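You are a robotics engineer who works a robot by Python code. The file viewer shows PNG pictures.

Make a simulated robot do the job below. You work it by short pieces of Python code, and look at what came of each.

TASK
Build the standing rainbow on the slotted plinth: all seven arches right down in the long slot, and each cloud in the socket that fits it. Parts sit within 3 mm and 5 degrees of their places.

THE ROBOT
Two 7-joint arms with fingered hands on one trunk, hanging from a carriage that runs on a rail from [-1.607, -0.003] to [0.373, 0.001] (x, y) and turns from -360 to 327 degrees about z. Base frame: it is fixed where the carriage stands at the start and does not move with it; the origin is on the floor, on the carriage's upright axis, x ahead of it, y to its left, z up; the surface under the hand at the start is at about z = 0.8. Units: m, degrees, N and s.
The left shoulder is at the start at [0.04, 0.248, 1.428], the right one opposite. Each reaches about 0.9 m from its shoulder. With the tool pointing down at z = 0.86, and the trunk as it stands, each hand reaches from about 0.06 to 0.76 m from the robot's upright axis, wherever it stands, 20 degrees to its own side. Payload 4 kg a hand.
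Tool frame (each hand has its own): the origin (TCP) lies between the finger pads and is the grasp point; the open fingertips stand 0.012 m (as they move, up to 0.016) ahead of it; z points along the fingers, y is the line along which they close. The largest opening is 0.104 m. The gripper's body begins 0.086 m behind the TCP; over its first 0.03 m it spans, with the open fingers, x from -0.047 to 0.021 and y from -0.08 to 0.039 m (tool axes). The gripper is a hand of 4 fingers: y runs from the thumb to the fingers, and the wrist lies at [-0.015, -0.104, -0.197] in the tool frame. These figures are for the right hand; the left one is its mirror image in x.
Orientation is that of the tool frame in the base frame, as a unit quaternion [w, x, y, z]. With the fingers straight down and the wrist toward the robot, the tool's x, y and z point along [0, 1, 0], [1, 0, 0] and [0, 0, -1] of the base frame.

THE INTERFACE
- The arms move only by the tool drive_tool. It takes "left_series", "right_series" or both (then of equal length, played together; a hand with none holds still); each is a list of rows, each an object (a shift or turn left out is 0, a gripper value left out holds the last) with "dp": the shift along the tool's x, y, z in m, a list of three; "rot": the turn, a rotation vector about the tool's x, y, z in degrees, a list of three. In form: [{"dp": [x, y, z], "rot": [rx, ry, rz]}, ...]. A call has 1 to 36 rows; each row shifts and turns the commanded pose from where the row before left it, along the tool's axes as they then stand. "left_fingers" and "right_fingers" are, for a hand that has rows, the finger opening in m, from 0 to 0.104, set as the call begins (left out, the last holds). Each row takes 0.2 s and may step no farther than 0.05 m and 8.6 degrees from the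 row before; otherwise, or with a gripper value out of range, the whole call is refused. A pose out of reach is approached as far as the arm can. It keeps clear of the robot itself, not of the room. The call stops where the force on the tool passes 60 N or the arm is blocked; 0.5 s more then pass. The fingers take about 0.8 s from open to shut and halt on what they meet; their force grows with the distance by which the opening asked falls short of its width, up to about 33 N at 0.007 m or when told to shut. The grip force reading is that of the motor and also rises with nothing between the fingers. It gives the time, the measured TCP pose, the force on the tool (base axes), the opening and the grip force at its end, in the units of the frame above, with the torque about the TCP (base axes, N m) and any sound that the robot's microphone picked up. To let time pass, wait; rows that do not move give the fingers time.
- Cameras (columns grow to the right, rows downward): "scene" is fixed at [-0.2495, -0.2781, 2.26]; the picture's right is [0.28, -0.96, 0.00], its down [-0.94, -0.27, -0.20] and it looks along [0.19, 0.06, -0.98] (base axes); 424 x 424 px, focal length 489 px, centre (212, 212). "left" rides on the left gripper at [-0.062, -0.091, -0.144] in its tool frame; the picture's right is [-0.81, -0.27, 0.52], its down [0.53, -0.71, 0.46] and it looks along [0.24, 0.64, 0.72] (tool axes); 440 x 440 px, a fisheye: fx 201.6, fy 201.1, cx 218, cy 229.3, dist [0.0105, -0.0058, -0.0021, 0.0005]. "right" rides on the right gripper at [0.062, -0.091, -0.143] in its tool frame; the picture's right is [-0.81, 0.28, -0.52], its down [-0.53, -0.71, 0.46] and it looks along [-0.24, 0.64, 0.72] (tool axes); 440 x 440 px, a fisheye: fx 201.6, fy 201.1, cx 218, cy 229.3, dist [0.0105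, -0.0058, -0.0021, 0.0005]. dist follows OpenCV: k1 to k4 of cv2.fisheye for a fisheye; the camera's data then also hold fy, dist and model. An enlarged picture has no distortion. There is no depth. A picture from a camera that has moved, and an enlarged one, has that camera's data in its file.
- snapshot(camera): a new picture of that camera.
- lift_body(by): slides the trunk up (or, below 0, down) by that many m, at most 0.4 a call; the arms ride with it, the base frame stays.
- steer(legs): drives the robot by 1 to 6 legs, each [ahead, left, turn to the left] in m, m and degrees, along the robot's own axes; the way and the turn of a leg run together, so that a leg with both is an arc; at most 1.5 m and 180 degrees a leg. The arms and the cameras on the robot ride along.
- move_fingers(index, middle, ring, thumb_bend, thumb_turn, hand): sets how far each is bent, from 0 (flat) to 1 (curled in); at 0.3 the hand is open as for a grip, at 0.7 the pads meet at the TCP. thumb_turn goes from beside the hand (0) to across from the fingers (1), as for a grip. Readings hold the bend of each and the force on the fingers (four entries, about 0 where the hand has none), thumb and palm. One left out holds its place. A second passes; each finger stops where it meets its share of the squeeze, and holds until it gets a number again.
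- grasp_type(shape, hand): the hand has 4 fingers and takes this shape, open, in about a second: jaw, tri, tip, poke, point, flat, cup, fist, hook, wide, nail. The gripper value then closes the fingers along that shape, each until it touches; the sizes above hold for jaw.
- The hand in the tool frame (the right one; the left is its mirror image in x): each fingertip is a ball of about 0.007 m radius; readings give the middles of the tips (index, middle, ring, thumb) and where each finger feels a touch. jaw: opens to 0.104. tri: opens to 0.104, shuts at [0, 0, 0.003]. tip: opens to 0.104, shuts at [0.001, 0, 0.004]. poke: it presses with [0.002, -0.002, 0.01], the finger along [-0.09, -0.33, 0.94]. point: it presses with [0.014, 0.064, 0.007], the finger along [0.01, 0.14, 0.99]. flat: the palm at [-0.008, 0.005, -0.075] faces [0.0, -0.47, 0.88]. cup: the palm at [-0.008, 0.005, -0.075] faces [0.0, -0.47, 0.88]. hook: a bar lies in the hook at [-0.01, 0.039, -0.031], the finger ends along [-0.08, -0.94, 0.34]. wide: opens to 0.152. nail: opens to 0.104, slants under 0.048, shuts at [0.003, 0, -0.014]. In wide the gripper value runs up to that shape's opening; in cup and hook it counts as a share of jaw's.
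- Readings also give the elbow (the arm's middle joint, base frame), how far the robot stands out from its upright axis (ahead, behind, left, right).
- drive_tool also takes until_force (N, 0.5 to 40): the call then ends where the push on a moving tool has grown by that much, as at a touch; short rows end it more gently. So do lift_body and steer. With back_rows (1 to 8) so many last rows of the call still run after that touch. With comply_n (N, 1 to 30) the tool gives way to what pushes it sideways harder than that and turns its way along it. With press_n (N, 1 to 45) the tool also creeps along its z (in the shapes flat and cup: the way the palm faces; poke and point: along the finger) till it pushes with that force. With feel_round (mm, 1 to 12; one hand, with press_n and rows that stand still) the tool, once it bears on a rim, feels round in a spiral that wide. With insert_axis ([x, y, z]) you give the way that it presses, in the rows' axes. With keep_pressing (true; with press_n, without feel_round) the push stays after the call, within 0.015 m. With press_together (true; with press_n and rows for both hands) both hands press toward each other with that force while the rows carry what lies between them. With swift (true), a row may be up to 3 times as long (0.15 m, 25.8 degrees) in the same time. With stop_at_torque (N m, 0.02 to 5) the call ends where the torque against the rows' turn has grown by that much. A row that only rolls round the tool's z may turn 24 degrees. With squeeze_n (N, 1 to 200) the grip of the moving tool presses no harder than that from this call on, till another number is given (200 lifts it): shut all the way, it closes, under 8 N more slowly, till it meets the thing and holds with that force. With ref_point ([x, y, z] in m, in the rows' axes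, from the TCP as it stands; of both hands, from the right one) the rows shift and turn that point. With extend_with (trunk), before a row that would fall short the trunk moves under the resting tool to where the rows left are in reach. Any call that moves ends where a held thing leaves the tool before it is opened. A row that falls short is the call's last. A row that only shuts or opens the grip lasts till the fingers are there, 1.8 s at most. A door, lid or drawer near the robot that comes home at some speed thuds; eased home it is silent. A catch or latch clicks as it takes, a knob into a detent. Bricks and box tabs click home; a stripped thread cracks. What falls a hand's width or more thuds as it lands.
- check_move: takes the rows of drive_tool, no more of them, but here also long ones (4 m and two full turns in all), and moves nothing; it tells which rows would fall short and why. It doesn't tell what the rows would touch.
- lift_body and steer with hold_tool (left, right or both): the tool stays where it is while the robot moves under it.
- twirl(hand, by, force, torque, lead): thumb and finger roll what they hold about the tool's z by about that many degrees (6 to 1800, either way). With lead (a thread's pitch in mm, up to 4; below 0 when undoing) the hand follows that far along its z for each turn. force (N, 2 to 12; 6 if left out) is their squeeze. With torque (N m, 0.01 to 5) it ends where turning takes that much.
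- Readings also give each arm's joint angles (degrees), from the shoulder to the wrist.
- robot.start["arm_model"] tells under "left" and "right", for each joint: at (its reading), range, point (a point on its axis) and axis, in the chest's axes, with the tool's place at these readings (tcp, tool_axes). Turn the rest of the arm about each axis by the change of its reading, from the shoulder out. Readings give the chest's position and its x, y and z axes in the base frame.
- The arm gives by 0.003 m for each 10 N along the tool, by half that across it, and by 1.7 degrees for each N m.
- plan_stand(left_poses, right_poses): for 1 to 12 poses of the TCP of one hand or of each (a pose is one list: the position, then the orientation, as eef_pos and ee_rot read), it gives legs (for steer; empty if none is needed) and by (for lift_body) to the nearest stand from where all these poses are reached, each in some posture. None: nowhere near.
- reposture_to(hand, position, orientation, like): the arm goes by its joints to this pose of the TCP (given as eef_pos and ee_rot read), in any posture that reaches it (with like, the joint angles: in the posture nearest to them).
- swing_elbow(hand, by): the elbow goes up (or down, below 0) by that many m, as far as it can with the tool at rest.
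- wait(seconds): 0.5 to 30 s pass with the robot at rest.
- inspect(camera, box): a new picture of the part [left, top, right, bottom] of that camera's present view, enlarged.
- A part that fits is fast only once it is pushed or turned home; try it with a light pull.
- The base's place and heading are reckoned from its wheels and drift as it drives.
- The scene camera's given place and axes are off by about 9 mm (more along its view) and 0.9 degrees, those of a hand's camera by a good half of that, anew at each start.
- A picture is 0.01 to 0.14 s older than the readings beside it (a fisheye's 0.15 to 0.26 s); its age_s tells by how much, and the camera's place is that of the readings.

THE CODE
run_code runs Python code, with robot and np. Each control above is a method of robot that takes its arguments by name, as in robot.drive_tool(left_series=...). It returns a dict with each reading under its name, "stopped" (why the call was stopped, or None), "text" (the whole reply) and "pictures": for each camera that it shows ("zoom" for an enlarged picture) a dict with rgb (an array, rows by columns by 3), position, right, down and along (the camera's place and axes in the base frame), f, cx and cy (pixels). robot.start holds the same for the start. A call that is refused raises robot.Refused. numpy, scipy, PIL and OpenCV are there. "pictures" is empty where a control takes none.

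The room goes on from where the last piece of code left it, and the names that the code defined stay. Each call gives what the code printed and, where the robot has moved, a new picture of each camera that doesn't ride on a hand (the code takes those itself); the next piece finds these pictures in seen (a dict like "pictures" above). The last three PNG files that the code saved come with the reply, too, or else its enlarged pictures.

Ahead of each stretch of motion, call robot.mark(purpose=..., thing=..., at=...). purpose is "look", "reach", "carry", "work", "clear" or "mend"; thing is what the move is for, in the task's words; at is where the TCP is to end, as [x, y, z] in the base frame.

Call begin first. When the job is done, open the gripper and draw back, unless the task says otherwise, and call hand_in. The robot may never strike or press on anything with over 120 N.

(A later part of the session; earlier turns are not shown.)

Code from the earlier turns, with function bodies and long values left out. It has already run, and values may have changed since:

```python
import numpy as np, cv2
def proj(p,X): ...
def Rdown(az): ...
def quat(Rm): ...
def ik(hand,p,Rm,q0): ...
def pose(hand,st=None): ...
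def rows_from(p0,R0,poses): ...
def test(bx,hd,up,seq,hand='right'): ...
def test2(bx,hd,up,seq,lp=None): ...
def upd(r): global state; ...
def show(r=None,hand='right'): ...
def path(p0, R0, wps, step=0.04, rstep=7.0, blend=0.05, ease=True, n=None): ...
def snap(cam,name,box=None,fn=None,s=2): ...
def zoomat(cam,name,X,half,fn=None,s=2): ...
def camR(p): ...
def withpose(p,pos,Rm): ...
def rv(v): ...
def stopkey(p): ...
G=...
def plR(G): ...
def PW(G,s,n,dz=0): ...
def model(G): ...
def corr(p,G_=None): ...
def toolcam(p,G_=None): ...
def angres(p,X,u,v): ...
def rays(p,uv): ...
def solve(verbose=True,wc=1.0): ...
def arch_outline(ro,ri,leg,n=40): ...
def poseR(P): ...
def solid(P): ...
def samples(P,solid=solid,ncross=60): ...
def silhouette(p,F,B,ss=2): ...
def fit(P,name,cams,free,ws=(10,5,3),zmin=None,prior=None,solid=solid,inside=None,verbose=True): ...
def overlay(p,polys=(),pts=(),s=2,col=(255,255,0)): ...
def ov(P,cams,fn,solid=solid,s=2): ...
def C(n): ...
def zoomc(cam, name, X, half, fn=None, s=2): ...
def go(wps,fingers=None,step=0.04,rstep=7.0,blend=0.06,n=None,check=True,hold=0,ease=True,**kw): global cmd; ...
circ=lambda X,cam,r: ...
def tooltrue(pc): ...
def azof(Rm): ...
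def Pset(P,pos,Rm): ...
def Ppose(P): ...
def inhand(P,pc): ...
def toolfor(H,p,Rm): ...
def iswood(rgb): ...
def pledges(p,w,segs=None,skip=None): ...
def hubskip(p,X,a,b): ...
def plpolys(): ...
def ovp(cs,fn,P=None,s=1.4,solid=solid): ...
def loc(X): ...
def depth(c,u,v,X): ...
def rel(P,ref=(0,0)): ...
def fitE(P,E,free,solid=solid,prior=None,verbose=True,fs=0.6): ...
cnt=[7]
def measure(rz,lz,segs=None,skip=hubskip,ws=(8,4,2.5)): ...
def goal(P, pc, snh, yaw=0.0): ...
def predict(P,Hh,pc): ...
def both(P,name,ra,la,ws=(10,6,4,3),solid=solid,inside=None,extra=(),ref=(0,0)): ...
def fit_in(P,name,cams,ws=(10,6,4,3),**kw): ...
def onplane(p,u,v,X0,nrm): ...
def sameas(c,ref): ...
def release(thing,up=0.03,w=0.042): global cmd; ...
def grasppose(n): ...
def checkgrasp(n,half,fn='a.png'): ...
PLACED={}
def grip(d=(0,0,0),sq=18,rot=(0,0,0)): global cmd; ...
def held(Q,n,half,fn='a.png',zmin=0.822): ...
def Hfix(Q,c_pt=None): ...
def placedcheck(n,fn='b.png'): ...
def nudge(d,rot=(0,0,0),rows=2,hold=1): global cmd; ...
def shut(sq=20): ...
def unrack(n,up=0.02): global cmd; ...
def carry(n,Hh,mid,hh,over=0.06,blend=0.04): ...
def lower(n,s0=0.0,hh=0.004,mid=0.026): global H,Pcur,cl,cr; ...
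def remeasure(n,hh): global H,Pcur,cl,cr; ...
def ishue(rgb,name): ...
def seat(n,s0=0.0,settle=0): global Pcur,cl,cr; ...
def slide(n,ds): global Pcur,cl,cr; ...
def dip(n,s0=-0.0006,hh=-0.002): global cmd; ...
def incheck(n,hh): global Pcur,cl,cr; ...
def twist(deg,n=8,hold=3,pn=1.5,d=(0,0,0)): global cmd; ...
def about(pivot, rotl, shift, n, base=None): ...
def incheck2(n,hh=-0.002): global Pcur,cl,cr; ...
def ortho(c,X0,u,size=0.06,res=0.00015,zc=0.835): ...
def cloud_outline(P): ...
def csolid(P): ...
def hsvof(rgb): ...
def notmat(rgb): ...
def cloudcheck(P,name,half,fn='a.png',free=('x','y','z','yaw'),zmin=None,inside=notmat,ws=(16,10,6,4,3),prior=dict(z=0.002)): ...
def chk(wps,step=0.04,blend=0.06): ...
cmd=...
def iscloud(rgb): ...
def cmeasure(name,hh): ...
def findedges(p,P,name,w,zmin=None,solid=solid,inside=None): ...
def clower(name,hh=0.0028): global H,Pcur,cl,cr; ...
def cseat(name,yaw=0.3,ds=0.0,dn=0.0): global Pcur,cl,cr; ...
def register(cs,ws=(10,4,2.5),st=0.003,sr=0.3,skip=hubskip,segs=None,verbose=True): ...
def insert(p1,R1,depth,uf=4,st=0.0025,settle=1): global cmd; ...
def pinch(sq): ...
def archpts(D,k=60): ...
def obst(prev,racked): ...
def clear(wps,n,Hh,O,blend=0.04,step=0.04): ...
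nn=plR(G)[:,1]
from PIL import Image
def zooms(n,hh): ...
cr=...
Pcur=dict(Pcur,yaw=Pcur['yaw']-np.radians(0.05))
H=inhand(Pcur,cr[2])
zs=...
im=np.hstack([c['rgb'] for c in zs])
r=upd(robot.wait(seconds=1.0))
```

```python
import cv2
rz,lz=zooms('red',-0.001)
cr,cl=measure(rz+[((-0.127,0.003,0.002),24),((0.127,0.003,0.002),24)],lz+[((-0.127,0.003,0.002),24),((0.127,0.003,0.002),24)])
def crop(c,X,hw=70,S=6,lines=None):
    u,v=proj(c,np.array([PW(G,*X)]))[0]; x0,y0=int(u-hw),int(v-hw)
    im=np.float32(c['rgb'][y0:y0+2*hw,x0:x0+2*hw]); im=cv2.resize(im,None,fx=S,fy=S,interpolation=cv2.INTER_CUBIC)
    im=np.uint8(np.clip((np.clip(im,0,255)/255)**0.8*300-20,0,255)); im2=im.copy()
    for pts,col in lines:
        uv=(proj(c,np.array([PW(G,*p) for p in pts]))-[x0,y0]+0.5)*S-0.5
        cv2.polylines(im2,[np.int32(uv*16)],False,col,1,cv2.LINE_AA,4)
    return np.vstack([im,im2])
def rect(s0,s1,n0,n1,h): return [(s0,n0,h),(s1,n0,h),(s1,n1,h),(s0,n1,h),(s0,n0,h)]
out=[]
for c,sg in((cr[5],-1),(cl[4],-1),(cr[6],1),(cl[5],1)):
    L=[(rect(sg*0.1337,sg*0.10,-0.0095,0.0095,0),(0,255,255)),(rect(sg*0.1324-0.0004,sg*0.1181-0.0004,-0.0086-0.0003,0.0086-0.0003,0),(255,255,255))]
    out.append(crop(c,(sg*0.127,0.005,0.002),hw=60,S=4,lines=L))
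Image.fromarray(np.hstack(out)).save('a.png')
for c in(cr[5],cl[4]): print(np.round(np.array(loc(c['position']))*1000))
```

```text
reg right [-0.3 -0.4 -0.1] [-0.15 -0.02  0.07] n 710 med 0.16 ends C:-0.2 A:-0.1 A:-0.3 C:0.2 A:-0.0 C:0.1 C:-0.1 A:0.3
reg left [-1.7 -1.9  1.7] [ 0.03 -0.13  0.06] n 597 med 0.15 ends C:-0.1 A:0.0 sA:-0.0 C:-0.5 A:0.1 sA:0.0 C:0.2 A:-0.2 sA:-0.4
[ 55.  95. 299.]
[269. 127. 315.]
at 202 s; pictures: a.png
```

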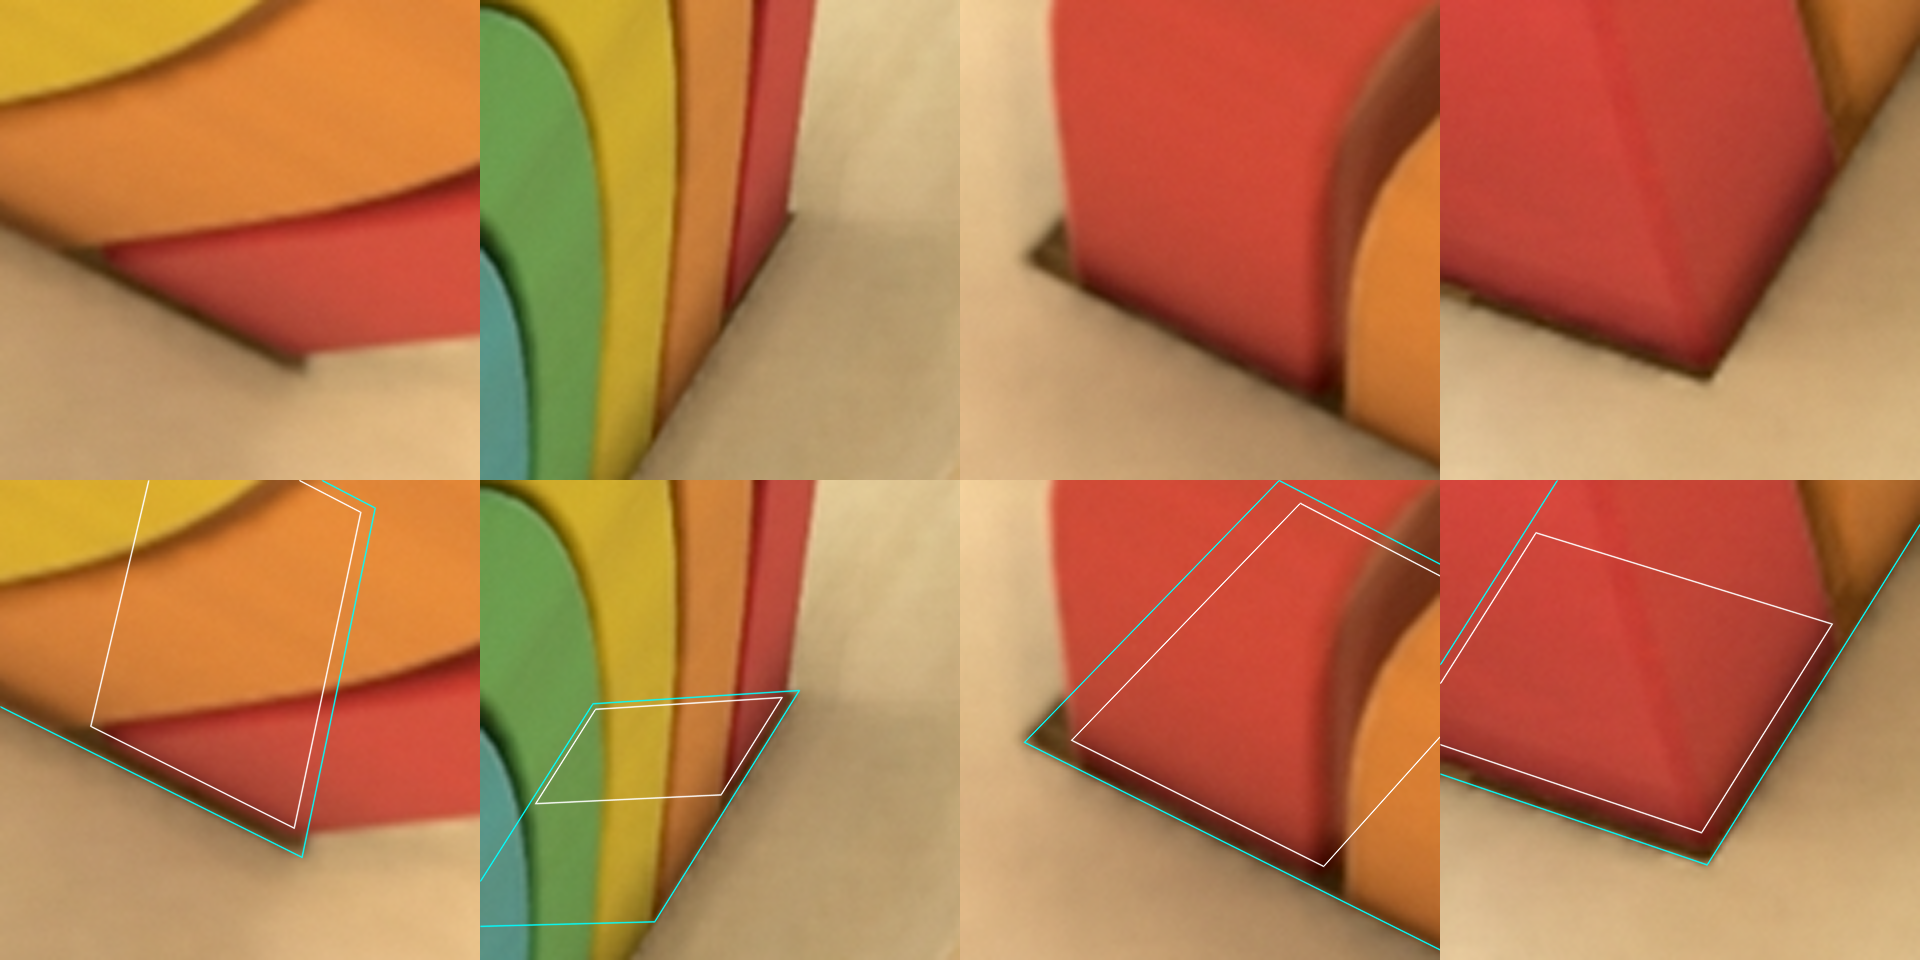

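```python
ss=plR(G)[:,0]
p0,R0=cmd
ps=[(p0+[0,0,0.0012],R0),(p0+[0,0,0.0012]+0.0013*ss+0.0003*nn,R0)]; ps+=[ps[-1]]*2
r=upd(robot.drive_tool(right_series=rows_from(p0,R0,ps),until_force=4)); show(); cmd=[ps[-1][0],R0]; print(r.get('right_mean force'))
def feetview():
    global cr,cl,Pcur
    cr,cl=measure(rz+[((-0.127,0.003,0.002),24),((0.127,0.003,0.002),24)],lz+[((-0.127,0.003,0.002),24),((0.127,0.003,0.002),24)])
    Pp=predict(Pcur,H,cr[2]); print('by hand',end=''); rel(Pp)
    Pcur=fit_in(Pp,'red',cr[2:5]+cl[2:4],ws=(6,4,3),prior=dict(pitch=0.01))
    out=[]
    for c,sg in((cr[5],-1),(cl[4],-1),(cr[6],1),(cl[5],1)):
        L=[(rect(sg*0.1337,sg*0.10,-0.0095,0.0095,0),(0,255,255)),(rect(sg*0.1324,sg*0.1181,-0.0086,0.0086,0),(255,255,255))]
        out.append(crop(c,(sg*0.127,0.005,0.002),hw=60,S=4,lines=L))
    Image.fromarray(np.hstack(out)).save('a.png')
feetview()
```

```text
t=202.7 stop=None right p=[ 0.328  -0.2636  0.9864] az=-119.91 zax=[ 0.0042 -0.0073 -1.    ] F=[-0.3, 0.2, -1.3] M=[-0.01, -0.01, 0.02] w=0.0136 gf=14.4 ff=[7.6, 5.4, 0.0, 0.0, 13.2, 0.0]
   q=[-4.4, 13.1, -66.5, 111.6, -36.6, -100.2, 91.0] elbow=[0.0419, -0.0284, 1.1639] chest=[0.336, 0.0004, 1.4878]
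[-0.28, -0.29, -0.86]
reg right [0.2 0.1 0.2] [-0.03  0.02  0.08] n 717 med 0.17 ends C:-0.1 A:-0.1 A:-0.3 C:0.2 A:-0.0 C:-0.2 C:0.1 A:0.4
reg left [-1.8 -1.9  1.8] [ 0.04 -0.14  0.05] n 638 med 0.15 ends C:-0.1 A:0.0 sA:-0.0 C:-0.4 A:0.1 sA:0.1 C:0.2 A:-0.2 sA:-0.3
by hand  s,n,h=[ 0.2   0.04 -0.47] yaw,roll,pitch=[ 0.16 -0.15  0.13] feet -:[ 0.2  -0.32 -0.18] +:[ 0.19  0.4  -0.76]
red x=327.2±0.3 y=-267.5±0.2 z=831.3±0.3 yaw=-30.01±0.07 roll=-0.37±0.19 pitch=0.15±0.42 n [75, 28, 24, 60, 21] med 0.43
  s,n,h=[-0.43 -0.28 -0.36] yaw,roll,pitch=[-0.07 -0.37  0.15] feet -:[-0.43 -0.12 -0.03] +:[-0.43 -0.44 -0.69]
at 203 s; pictures: scene, a.png
```

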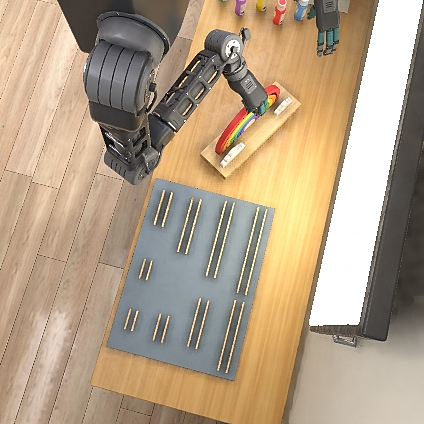

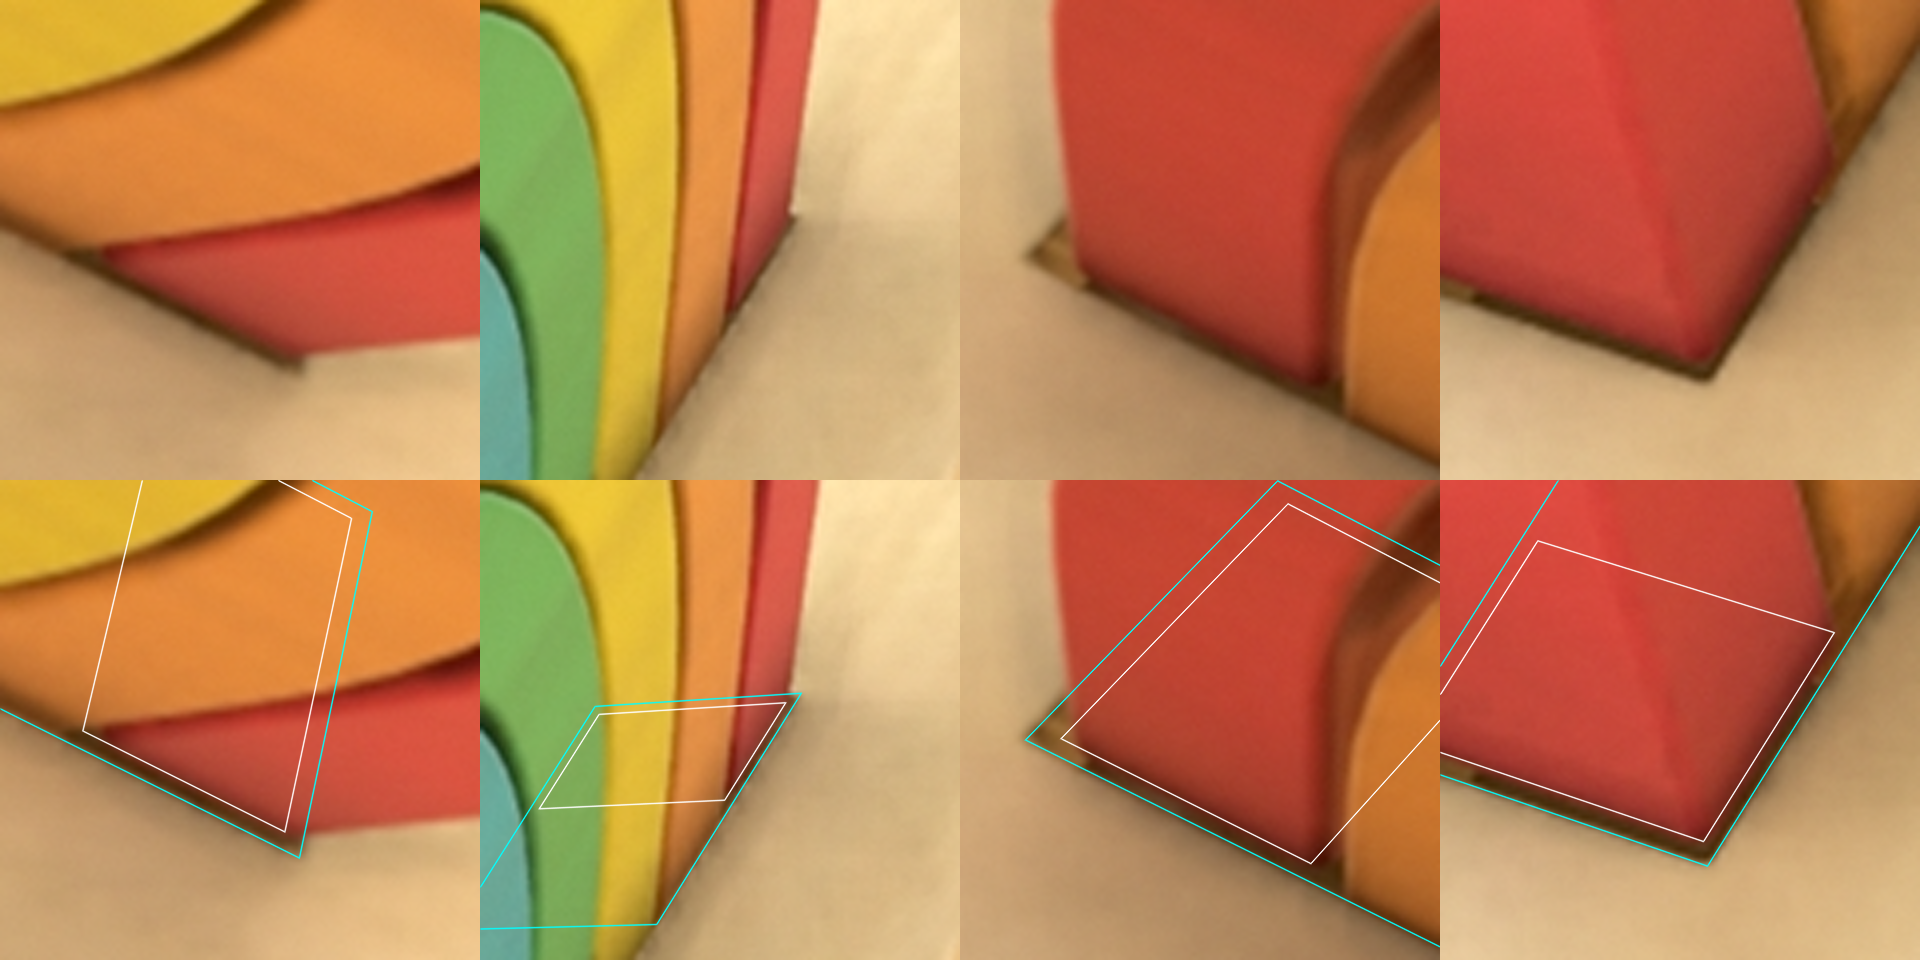

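```python
p0,R0=cmd
ps=[(p0+0.0012*ss,R0)]*3
r=upd(robot.drive_tool(right_series=rows_from(p0,R0,ps),until_force=4)); show(); cmd=[ps[-1][0],R0]; print(r.get('right_mean force'))
feetview()
```

```text
t=203.5 stop=None right p=[ 0.3297 -0.265   0.9868] az=-119.91 zax=[ 0.0042 -0.0073 -1.    ] F=[0.6, -0.4, -1.1] M=[0.05, -0.01, -0.04] w=0.0136 gf=13.4 ff=[7.5, 5.6, 0.0, 0.0, 13.3, 0.1]
   q=[-4.3, 12.8, -66.5, 111.4, -36.6, -100.2, 91.0] elbow=[0.0428, -0.0261, 1.1636] chest=[0.3359, 0.0005, 1.4878]
[-0.2, 0.16, -0.86]
reg right [-1.5  0.8 -0.2] [-0.12  0.    0.  ] n 680 med 0.17 ends C:-0.1 A:-0.0 A:-0.4 C:0.2 A:-0.1 C:-0.1 C:-0.0 A:0.5
reg left [-1.7 -1.9  1.7] [ 0.03 -0.12  0.06] n 591 med 0.17 ends C:-0.1 A:0.0 sA:-0.1 C:-0.5 A:0.3 sA:0.1 C:0.2 A:-0.3 sA:-0.4
by hand  s,n,h=[ 1.61 -0.14 -0.65] yaw,roll,pitch=[ 0.14 -0.17  0.1 ] feet -:[ 1.61 -0.45 -0.42] +:[ 1.61  0.17 -0.87]
red x=327.4±0.3 y=-267.6±0.3 z=831.0±0.3 yaw=-29.66±0.07 roll=-0.27±0.21 pitch=0.15±0.48 n [76, 27, 24, 59, 20] med 0.43
  s,n,h=[-0.22 -0.27 -0.62] yaw,roll,pitch=[ 0.28 -0.27  0.15] feet -:[-0.22 -0.87 -0.3 ] +:[-0.22  0.33 -0.94]
at 204 s; pictures: scene, a.png
```

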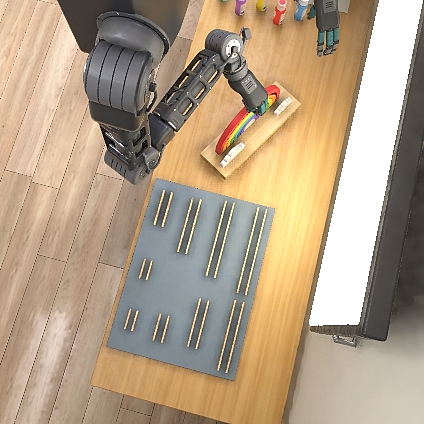

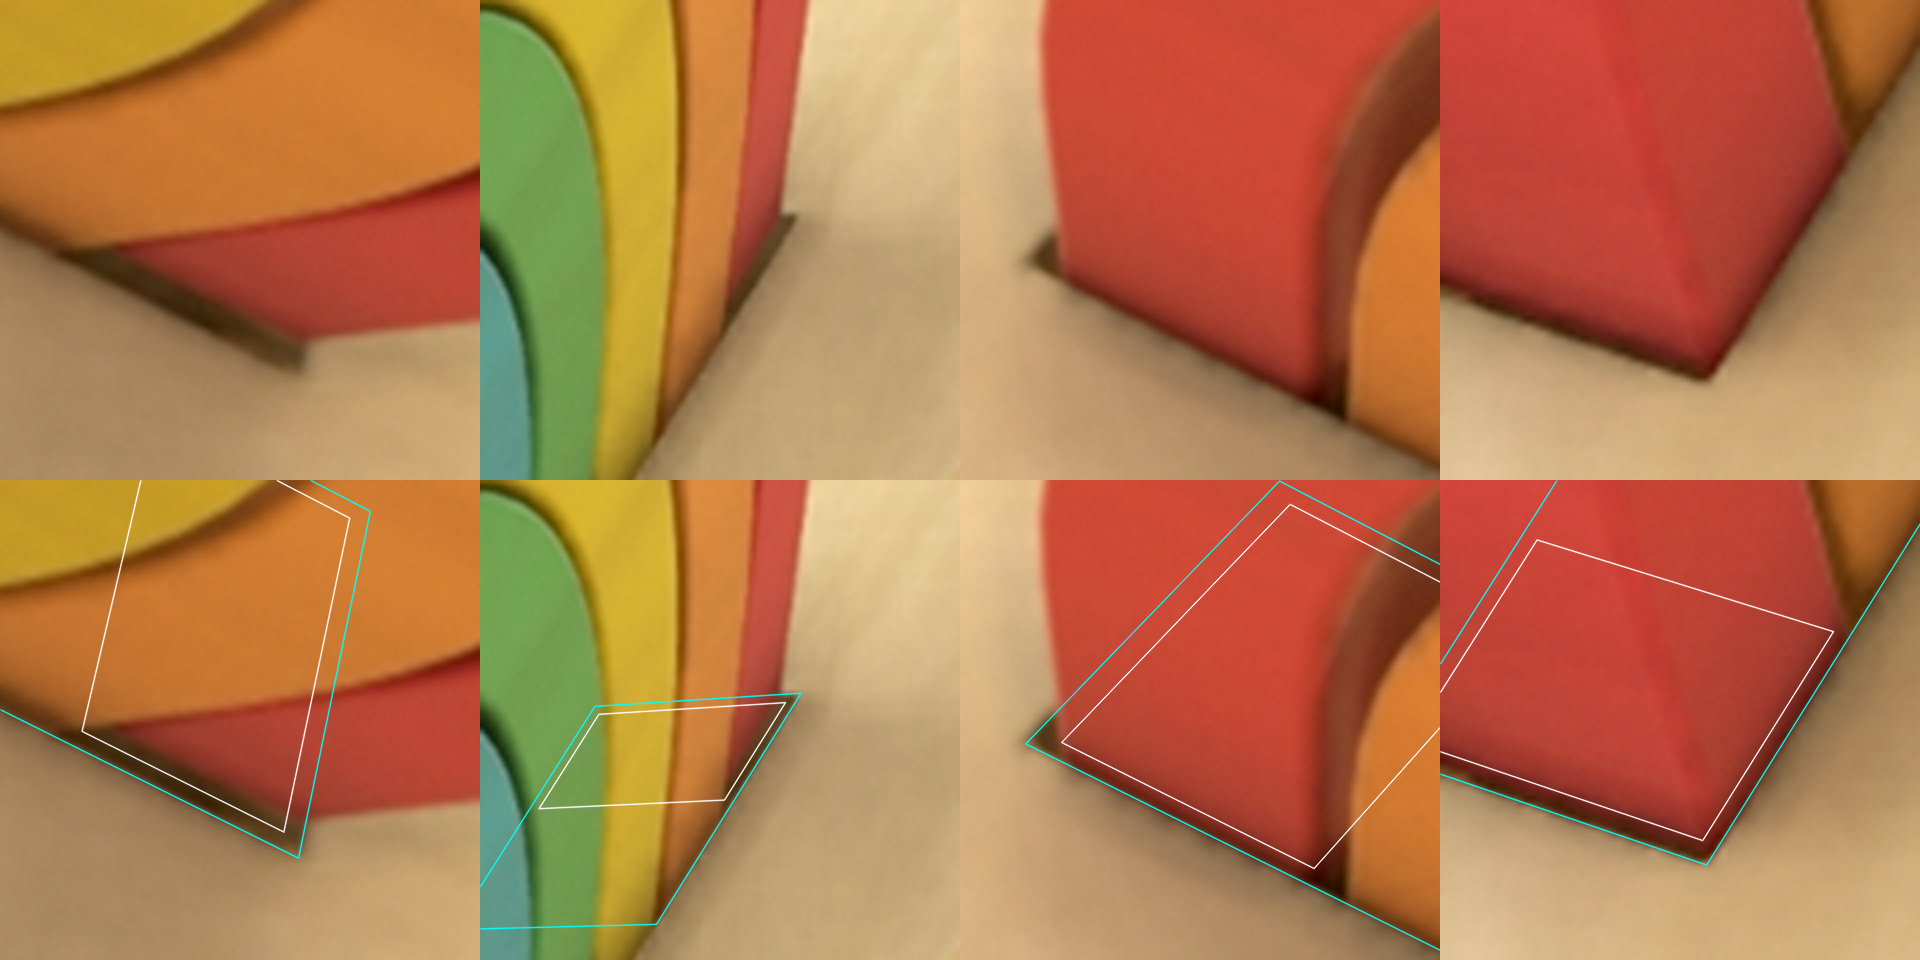

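```python
p0,R0=cmd; p1=p0+0.0007*nn+0.0002*ss
dz=[0,0.001,0.002,0.0035,0.0055,0.008,0.0105,0.013,0.015]
ps=[(p1-[0,0,d],R0) for d in dz]; z0=pose('right')[0][2]
r=upd(robot.drive_tool(right_series=rows_from(p0,R0,ps),until_force=4)); show()
cmd=[np.r_[p1[:2],pose('right')[0][2]],R0] if r['stopped'] else [ps[-1][0],R0]
print('went down',(z0-pose('right')[0][2])*1000)
feetview()
```

```text
t=205.3 stop=stopped in row 6 (right hand): the force on the tool changed by as much as was asked; the commanded pose now lies on the row's line, as far along as the tool got right p=[ 0.3315 -0.2654  0.984 ] az=-119.91 zax=[ 0.0042 -0.0073 -1.    ] F=[0.9, -1.3, 0.5] M=[0.02, 0.06, -0.01] w=0.0135 gf=14.0 ff=[7.6, 6.0, 0.0, 0.1, 13.6, 0.0]
   q=[-4.4, 12.5, -66.4, 110.7, -36.7, -99.8, 91.2] elbow=[0.0432, -0.0279, 1.1647] chest=[0.3361, 0.0003, 1.4878]
went down 2.8000000000000247
reg right [-0.1 -0.1  0.2] [-0.11 -0.08  0.04] n 694 med 0.19 ends C:0.2 A:-0.0 A:-0.3 C:0.3 A:-0.1 C:-0.1 C:-0.2 A:0.3
reg left [-1.7 -1.8  1.5] [ 0.05 -0.13  0.05] n 626 med 0.15 ends C:-0.1 A:0.1 sA:0.0 C:-0.5 A:0.1 sA:0.1 C:0.1 A:-0.2 sA:-0.3
by hand  s,n,h=[ 3.41  0.46 -3.48] yaw,roll,pitch=[ 0.19 -0.15 -0.02] feet -:[ 3.41  0.05 -3.52] +:[ 3.41  0.87 -3.45]
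red x=327.7±0.3 y=-267.6±0.3 z=828.6±0.3 yaw=-29.76±0.07 roll=-0.43±0.21 pitch=-0.01±0.43 n [80, 29, 25, 58, 22] med 0.4
  s,n,h=[ 0.07 -0.05 -3.02] yaw,roll,pitch=[ 0.18 -0.43 -0.01] feet -:[ 0.07 -0.44 -3.04] +:[ 0.07  0.34 -3.01]
at 205 s; pictures: scene, a.png
```

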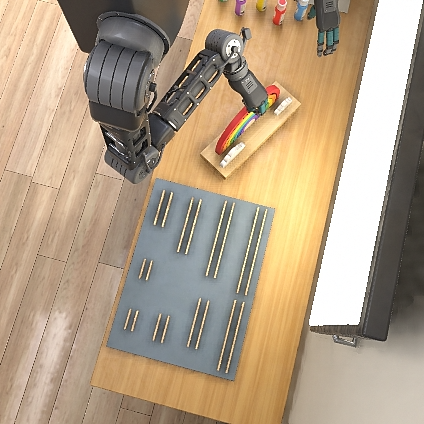

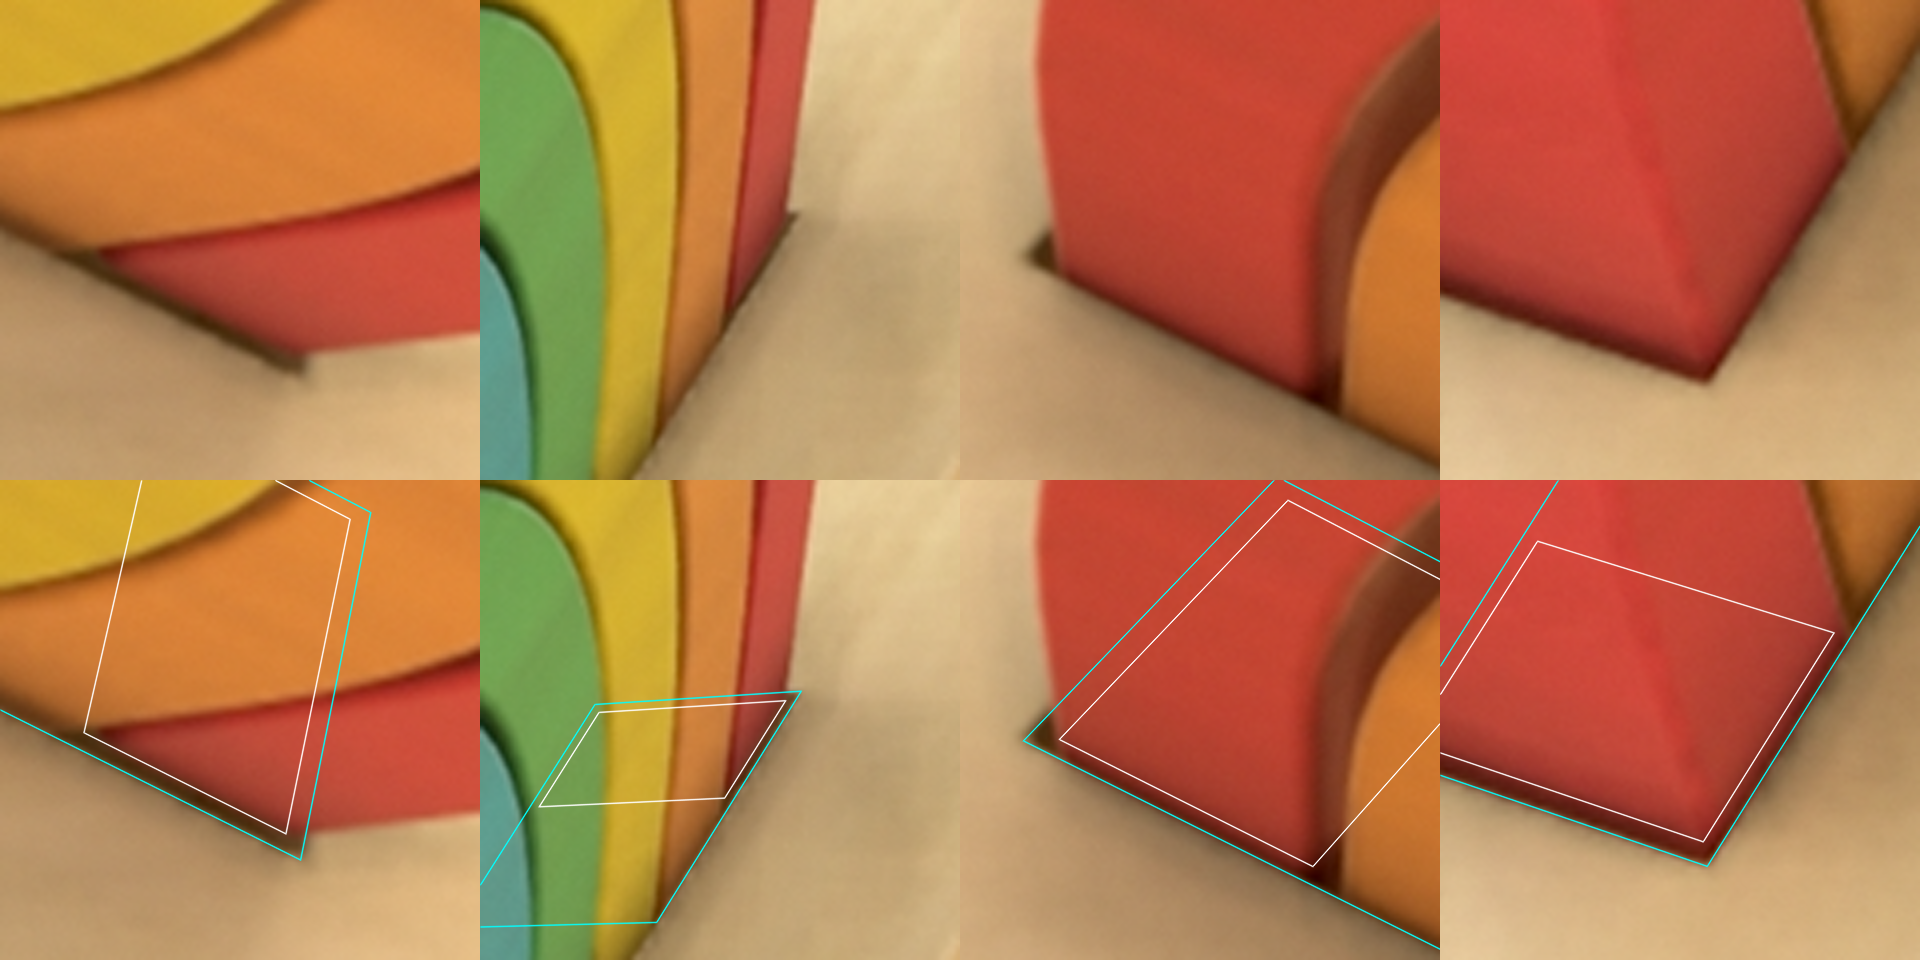

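```python
robot.mark(purpose='mend',thing='red arch',at=[float(v) for v in cmd[0]+[0,0,0.0036]-0.0018*ss])
p0,R0=cmd; base=(p0+[0,0,0.001],R0)
pt,Rt=tooltrue(cr[2]); piv=np.array(loc(pt))+[0,0,-0.002]; print(piv)
ps=[base]+about(piv,(0,-2.4,0),(-0.0018,0,0.0026),3,base); ps+=[ps[-1]]*3
r=upd(robot.drive_tool(right_series=rows_from(p0,R0,ps),until_force=4)); show(); cmd=list(pose('right')) if r['stopped'] else list(ps[-1]); print(r.get('right_mean force'),r['right_fingertips'])
feetview()
```

```text
[0.0015 0.0029 0.1496]
t=206.8 stop=None right p=[ 0.328  -0.263   0.9872] az=-120.03 zax=[ 0.0412 -0.0317 -0.9986] F=[-0.6, -0.5, 0.3] M=[-0.01, 0.06, -0.01] w=0.0135 gf=14.4 ff=[7.3, 6.1, 0.0, 0.1, 13.5, 0.0]
   q=[-5.3, 14.2, -66.4, 112.7, -37.0, -97.9, 92.8] elbow=[0.0378, -0.0224, 1.163] chest=[0.3359, 0.0005, 1.4878]
[-0.08, 0.12, -0.76] [[0.0093, 0.0145, 0.0044], [-0.0087, 0.0139, 0.0037], [-0.0256, -0.0039, -0.0657], [0.0006, -0.0137, 0.0034]]
reg right [-0.6 -0.6  1.1] [-0.11 -0.02  0.04] n 699 med 0.17 ends C:-0.0 A:-0.0 A:-0.4 C:0.3 A:-0.1 C:0.2 C:-0.3 A:0.5
reg left [-1.7 -2.1  2. ] [ 0.06 -0.17  0.06] n 632 med 0.18 ends C:-0.1 A:0.0 sA:-0.1 C:-0.5 A:0.3 sA:0.1 C:0.2 A:-0.2 sA:-0.7
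by hand  s,n,h=[ 7.92  0.68 -0.23] yaw,roll,pitch=[ 0.11 -0.15 -2.54] feet -:[ 8.04  0.42 -5.78] +:[7.8  0.93 5.32]
red x=328.3±0.7 y=-267.9±0.4 z=831.3±0.3 yaw=-29.80±0.07 roll=-0.44±0.21 pitch=-0.04±1.67 n [75, 25, 28, 58, 20] med 0.43
  s,n,h=[ 0.71  0.   -0.32] yaw,roll,pitch=[ 0.13 -0.44 -0.04] feet -:[ 0.71 -0.29 -0.41] +:[ 0.71  0.3  -0.22]
at 207 s; pictures: scene, a.png
```

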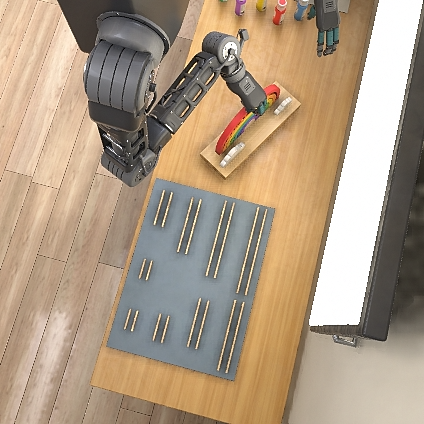

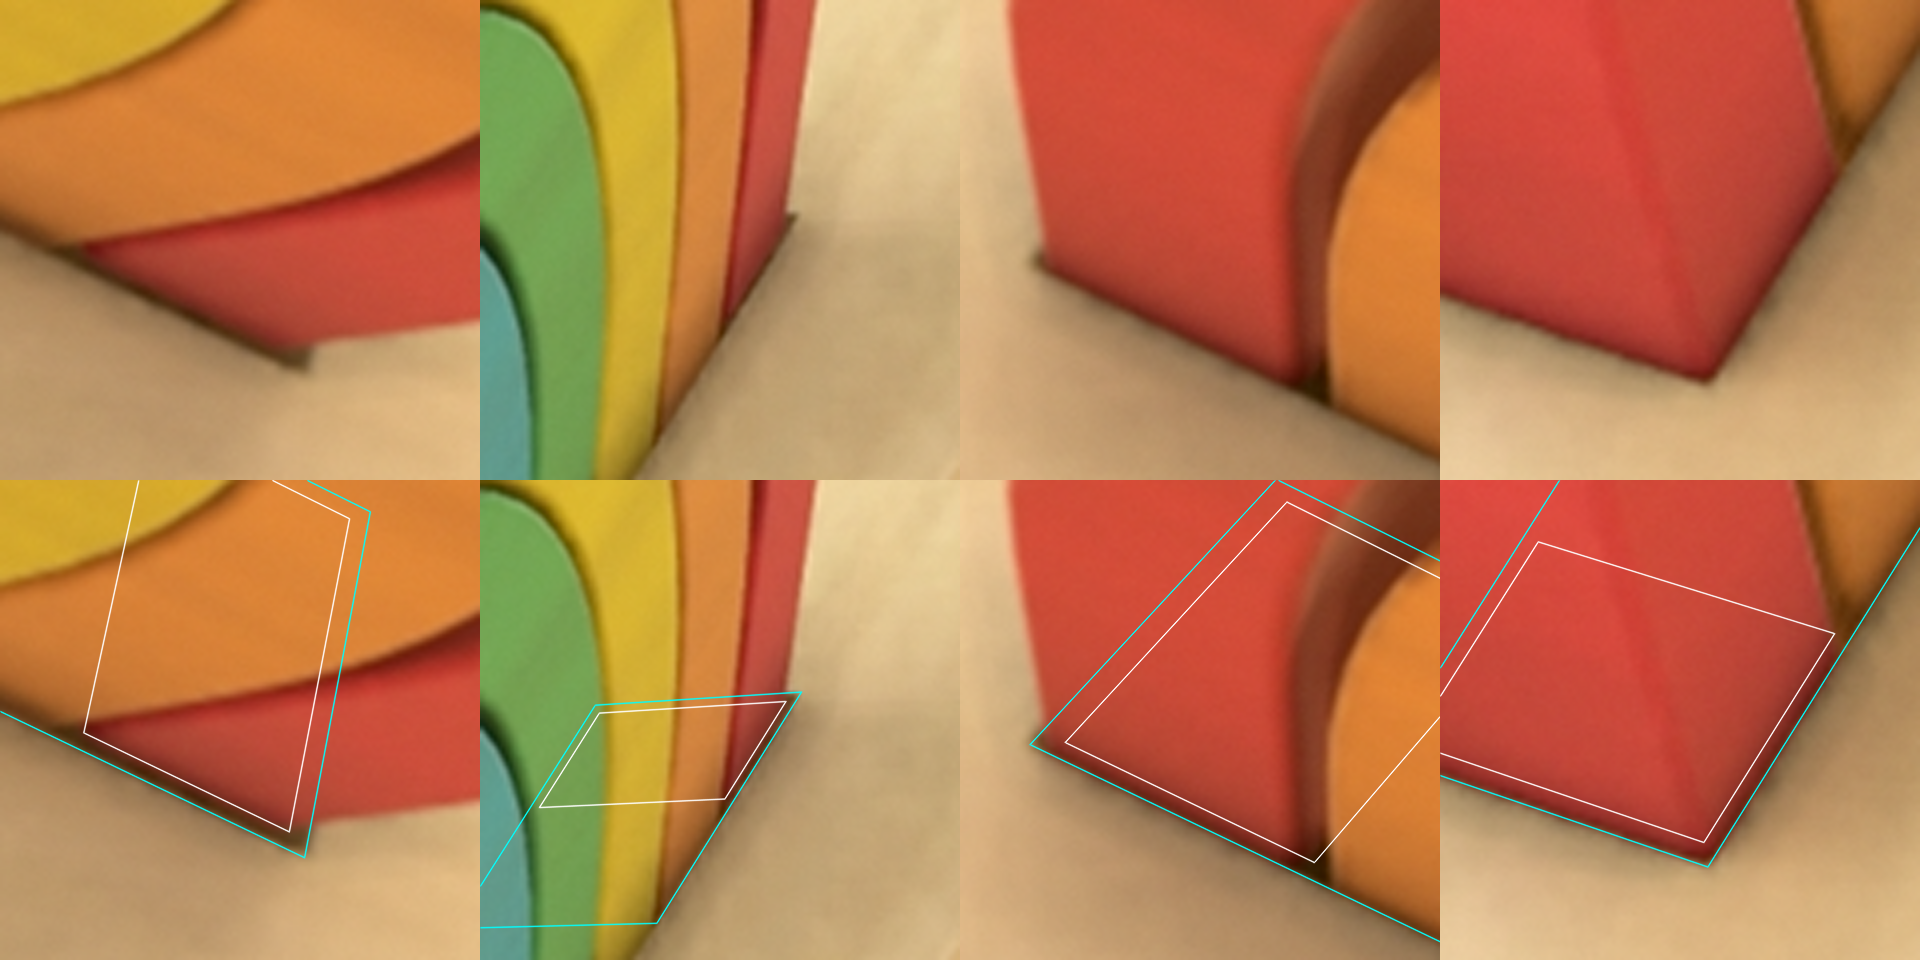

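```python
robot.mark(purpose='carry',thing='red arch',at=[float(v) for v in cmd[0]-[0,0,0.011]])
p0,R0=cmd
dz=[0.001,0.0022,0.0038,0.006,0.0085,0.011,0.0135,0.0155]
ps=[(p0-[0,0,d]-ss*min(d*0.25,0.001),R0) for d in dz]; z0=pose('right')[0][2]
r=upd(robot.drive_tool(right_series=rows_from(p0,R0,ps),until_force=4)); show()
cmd=[np.r_[ps[-1][0][:2],pose('right')[0][2]],R0] if r['stopped'] else [ps[-1][0],R0]
print('went down',(z0-pose('right')[0][2])*1000)
feetview()
```

```text
t=209.0 stop=stopped in row 8 (right hand): the force on the tool changed by as much as was asked; the commanded pose now lies on the row's line, as far along as the tool got right p=[ 0.3282 -0.2626  0.9755] az=-120.02 zax=[ 0.0436 -0.0303 -0.9986] F=[0.1, 0.1, 0.7] M=[0.02, 0.05, -0.01] w=0.014 gf=13.9 ff=[7.6, 6.2, 0.1, 0.1, 13.8, 0.0]
   q=[-5.6, 14.4, -66.1, 111.1, -37.1, -96.3, 93.8] elbow=[0.0348, -0.0216, 1.1688] chest=[0.3359, 0.0004, 1.4878]
went down 11.699999999999932
reg right [-0.5 -0.2 -0.5] [-0.04 -0.05  0.07] n 695 med 0.16 ends C:-0.2 A:0.0 A:-0.3 C:0.2 A:-0.1 C:-0.2 C:0.1 A:0.3
reg left [-1.4 -1.7  1.4] [ 0.03 -0.13  0.06] n 590 med 0.16 ends C:-0.1 A:0.0 sA:-0.1 C:-0.5 A:0.3 sA:0.1 C:0.1 A:-0.3 sA:-0.4
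by hand  s,n,h=[  7.19   0.38 -11.12] yaw,roll,pitch=[ 0.09 -0.13 -2.6 ] feet -:[  7.32   0.17 -16.8 ] +:[ 7.06  0.59 -5.44]
red x=328.6±0.3 y=-267.9±0.3 z=820.8±0.3 yaw=-29.85±0.07 roll=-0.23±0.22 pitch=-2.58±0.44 n [76, 29, 24, 55, 18] med 0.36
  s,n,h=[  0.99   0.15 -10.81] yaw,roll,pitch=[ 0.09 -0.23 -2.58] feet -:[  1.12  -0.06 -16.45] +:[ 0.87  0.36 -5.17]
at 209 s; pictures: scene, a.png
```

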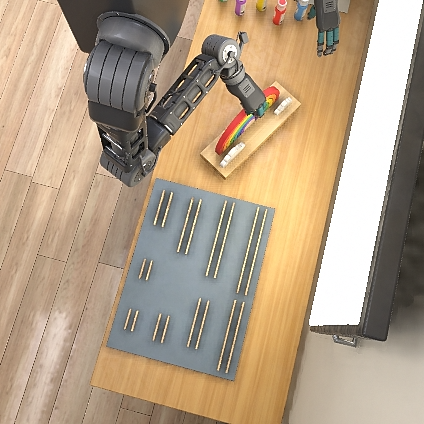

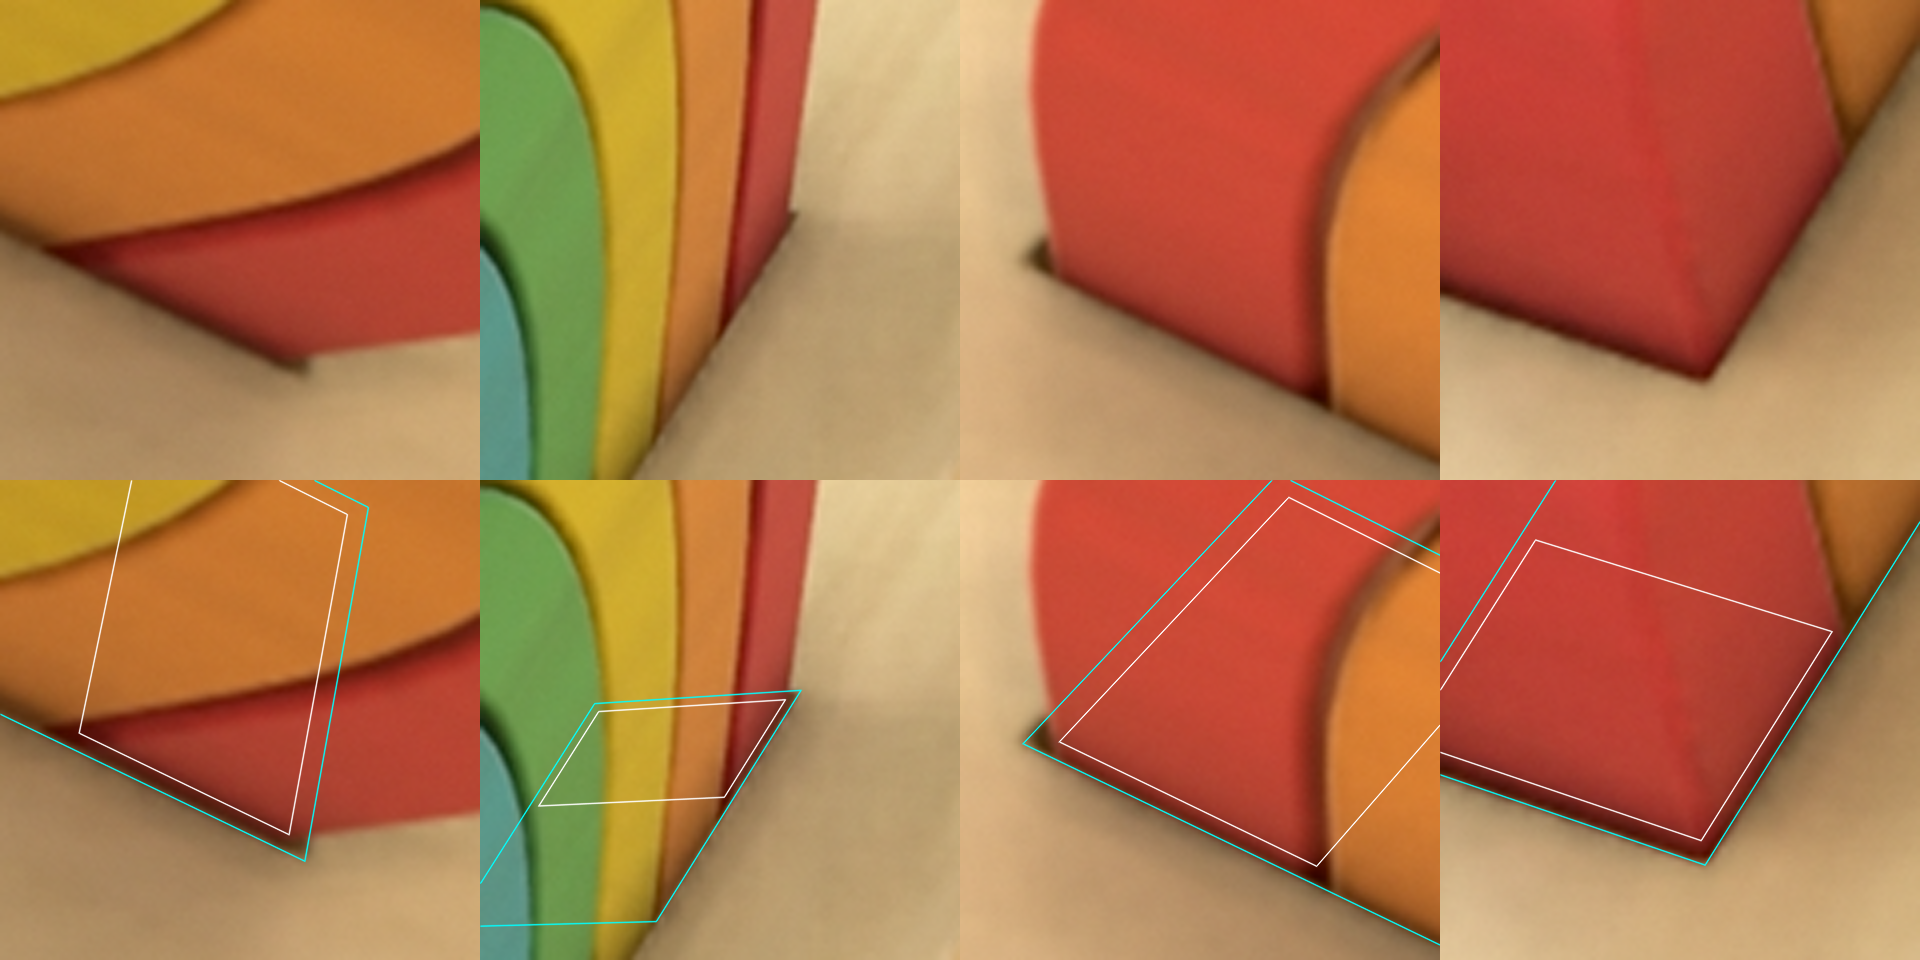

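```python
Pcur=fit(dict(Pcur,pitch=0.),'red',cr[2:5]+cl[2:4],['x','y','z','yaw','roll'],ws=(6,4,3),zmin=G['pz']+0.003); rel(Pcur); PLACED['red']=Pcur
p0,R0=cmd; pe=p0+[0,0,0.085]+0.07*nn; Re=Rdown(-120)
robot.mark(purpose='clear',thing='red arch',at=[float(v) for v in pe])
ps=[(p0,R0)]*2+[(p0+[0,0,0.006],R0),(p0+[0,0,0.018],R0)]+path(p0+[0,0,0.018],R0,[(p0+[0,0,0.065],R0),(pe,Re)],step=0.025,rstep=3,blend=0.025,ease=False)+[(pe,Re)]*2
rows=rows_from(p0,R0,ps); t=robot.check_move(right_series=rows)['text']; print(t)
if 'every row is in reach' in t:
    r=upd(robot.drive_tool(right_series=rows,right_fingers=0.05)); cmd=[pe,Re]; show()
    print([l for l in r['text'].split('\n') if ':' not in l or any(w in l for w in('sound','heard','touch','short','stopp'))])
    snap('scene','fin',[190,75,310,195],'b.png')
```

```text
red x=327.5±0.2 y=-267.3±0.3 z=820.8±0.3 yaw=-29.85±0.07 roll=-0.26±0.20 n [75, 25, 28, 56, 20] med 0.33
  s,n,h=[ -0.23   0.1  -10.85] yaw,roll,pitch=[ 0.08 -0.26  0.  ] feet -:[ -0.23  -0.08 -10.85] +:[ -0.23   0.29 -10.85]
every row is in reach
right fingertips at the last pose, as now bent (base frame): [[0.364, -0.219, 1.056], [0.349, -0.21, 1.057], [0.344, -0.186, 1.127], [0.371, -0.19, 1.057]]
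t=212.5 stop=None right p=[ 0.3646 -0.202   1.0599] az=-120.02 zax=[-0.0019  0.0005 -1.    ] F=[-0.2, 0.3, 0.5] M=[-0.01, 0.04, 0.02] w=0.0497 gf=0.0 ff=[0.0, 0.1, 0.0, 0.0, 0.0, 0.0]
   q=[-12.1, 5.5, -71.6, 119.2, -50.0, -110.3, 83.7] elbow=[0.0834, 0.0179, 1.1679] chest=[0.336, 0.0012, 1.4865]
[]
at 213 s; pictures: scene, b.png
```

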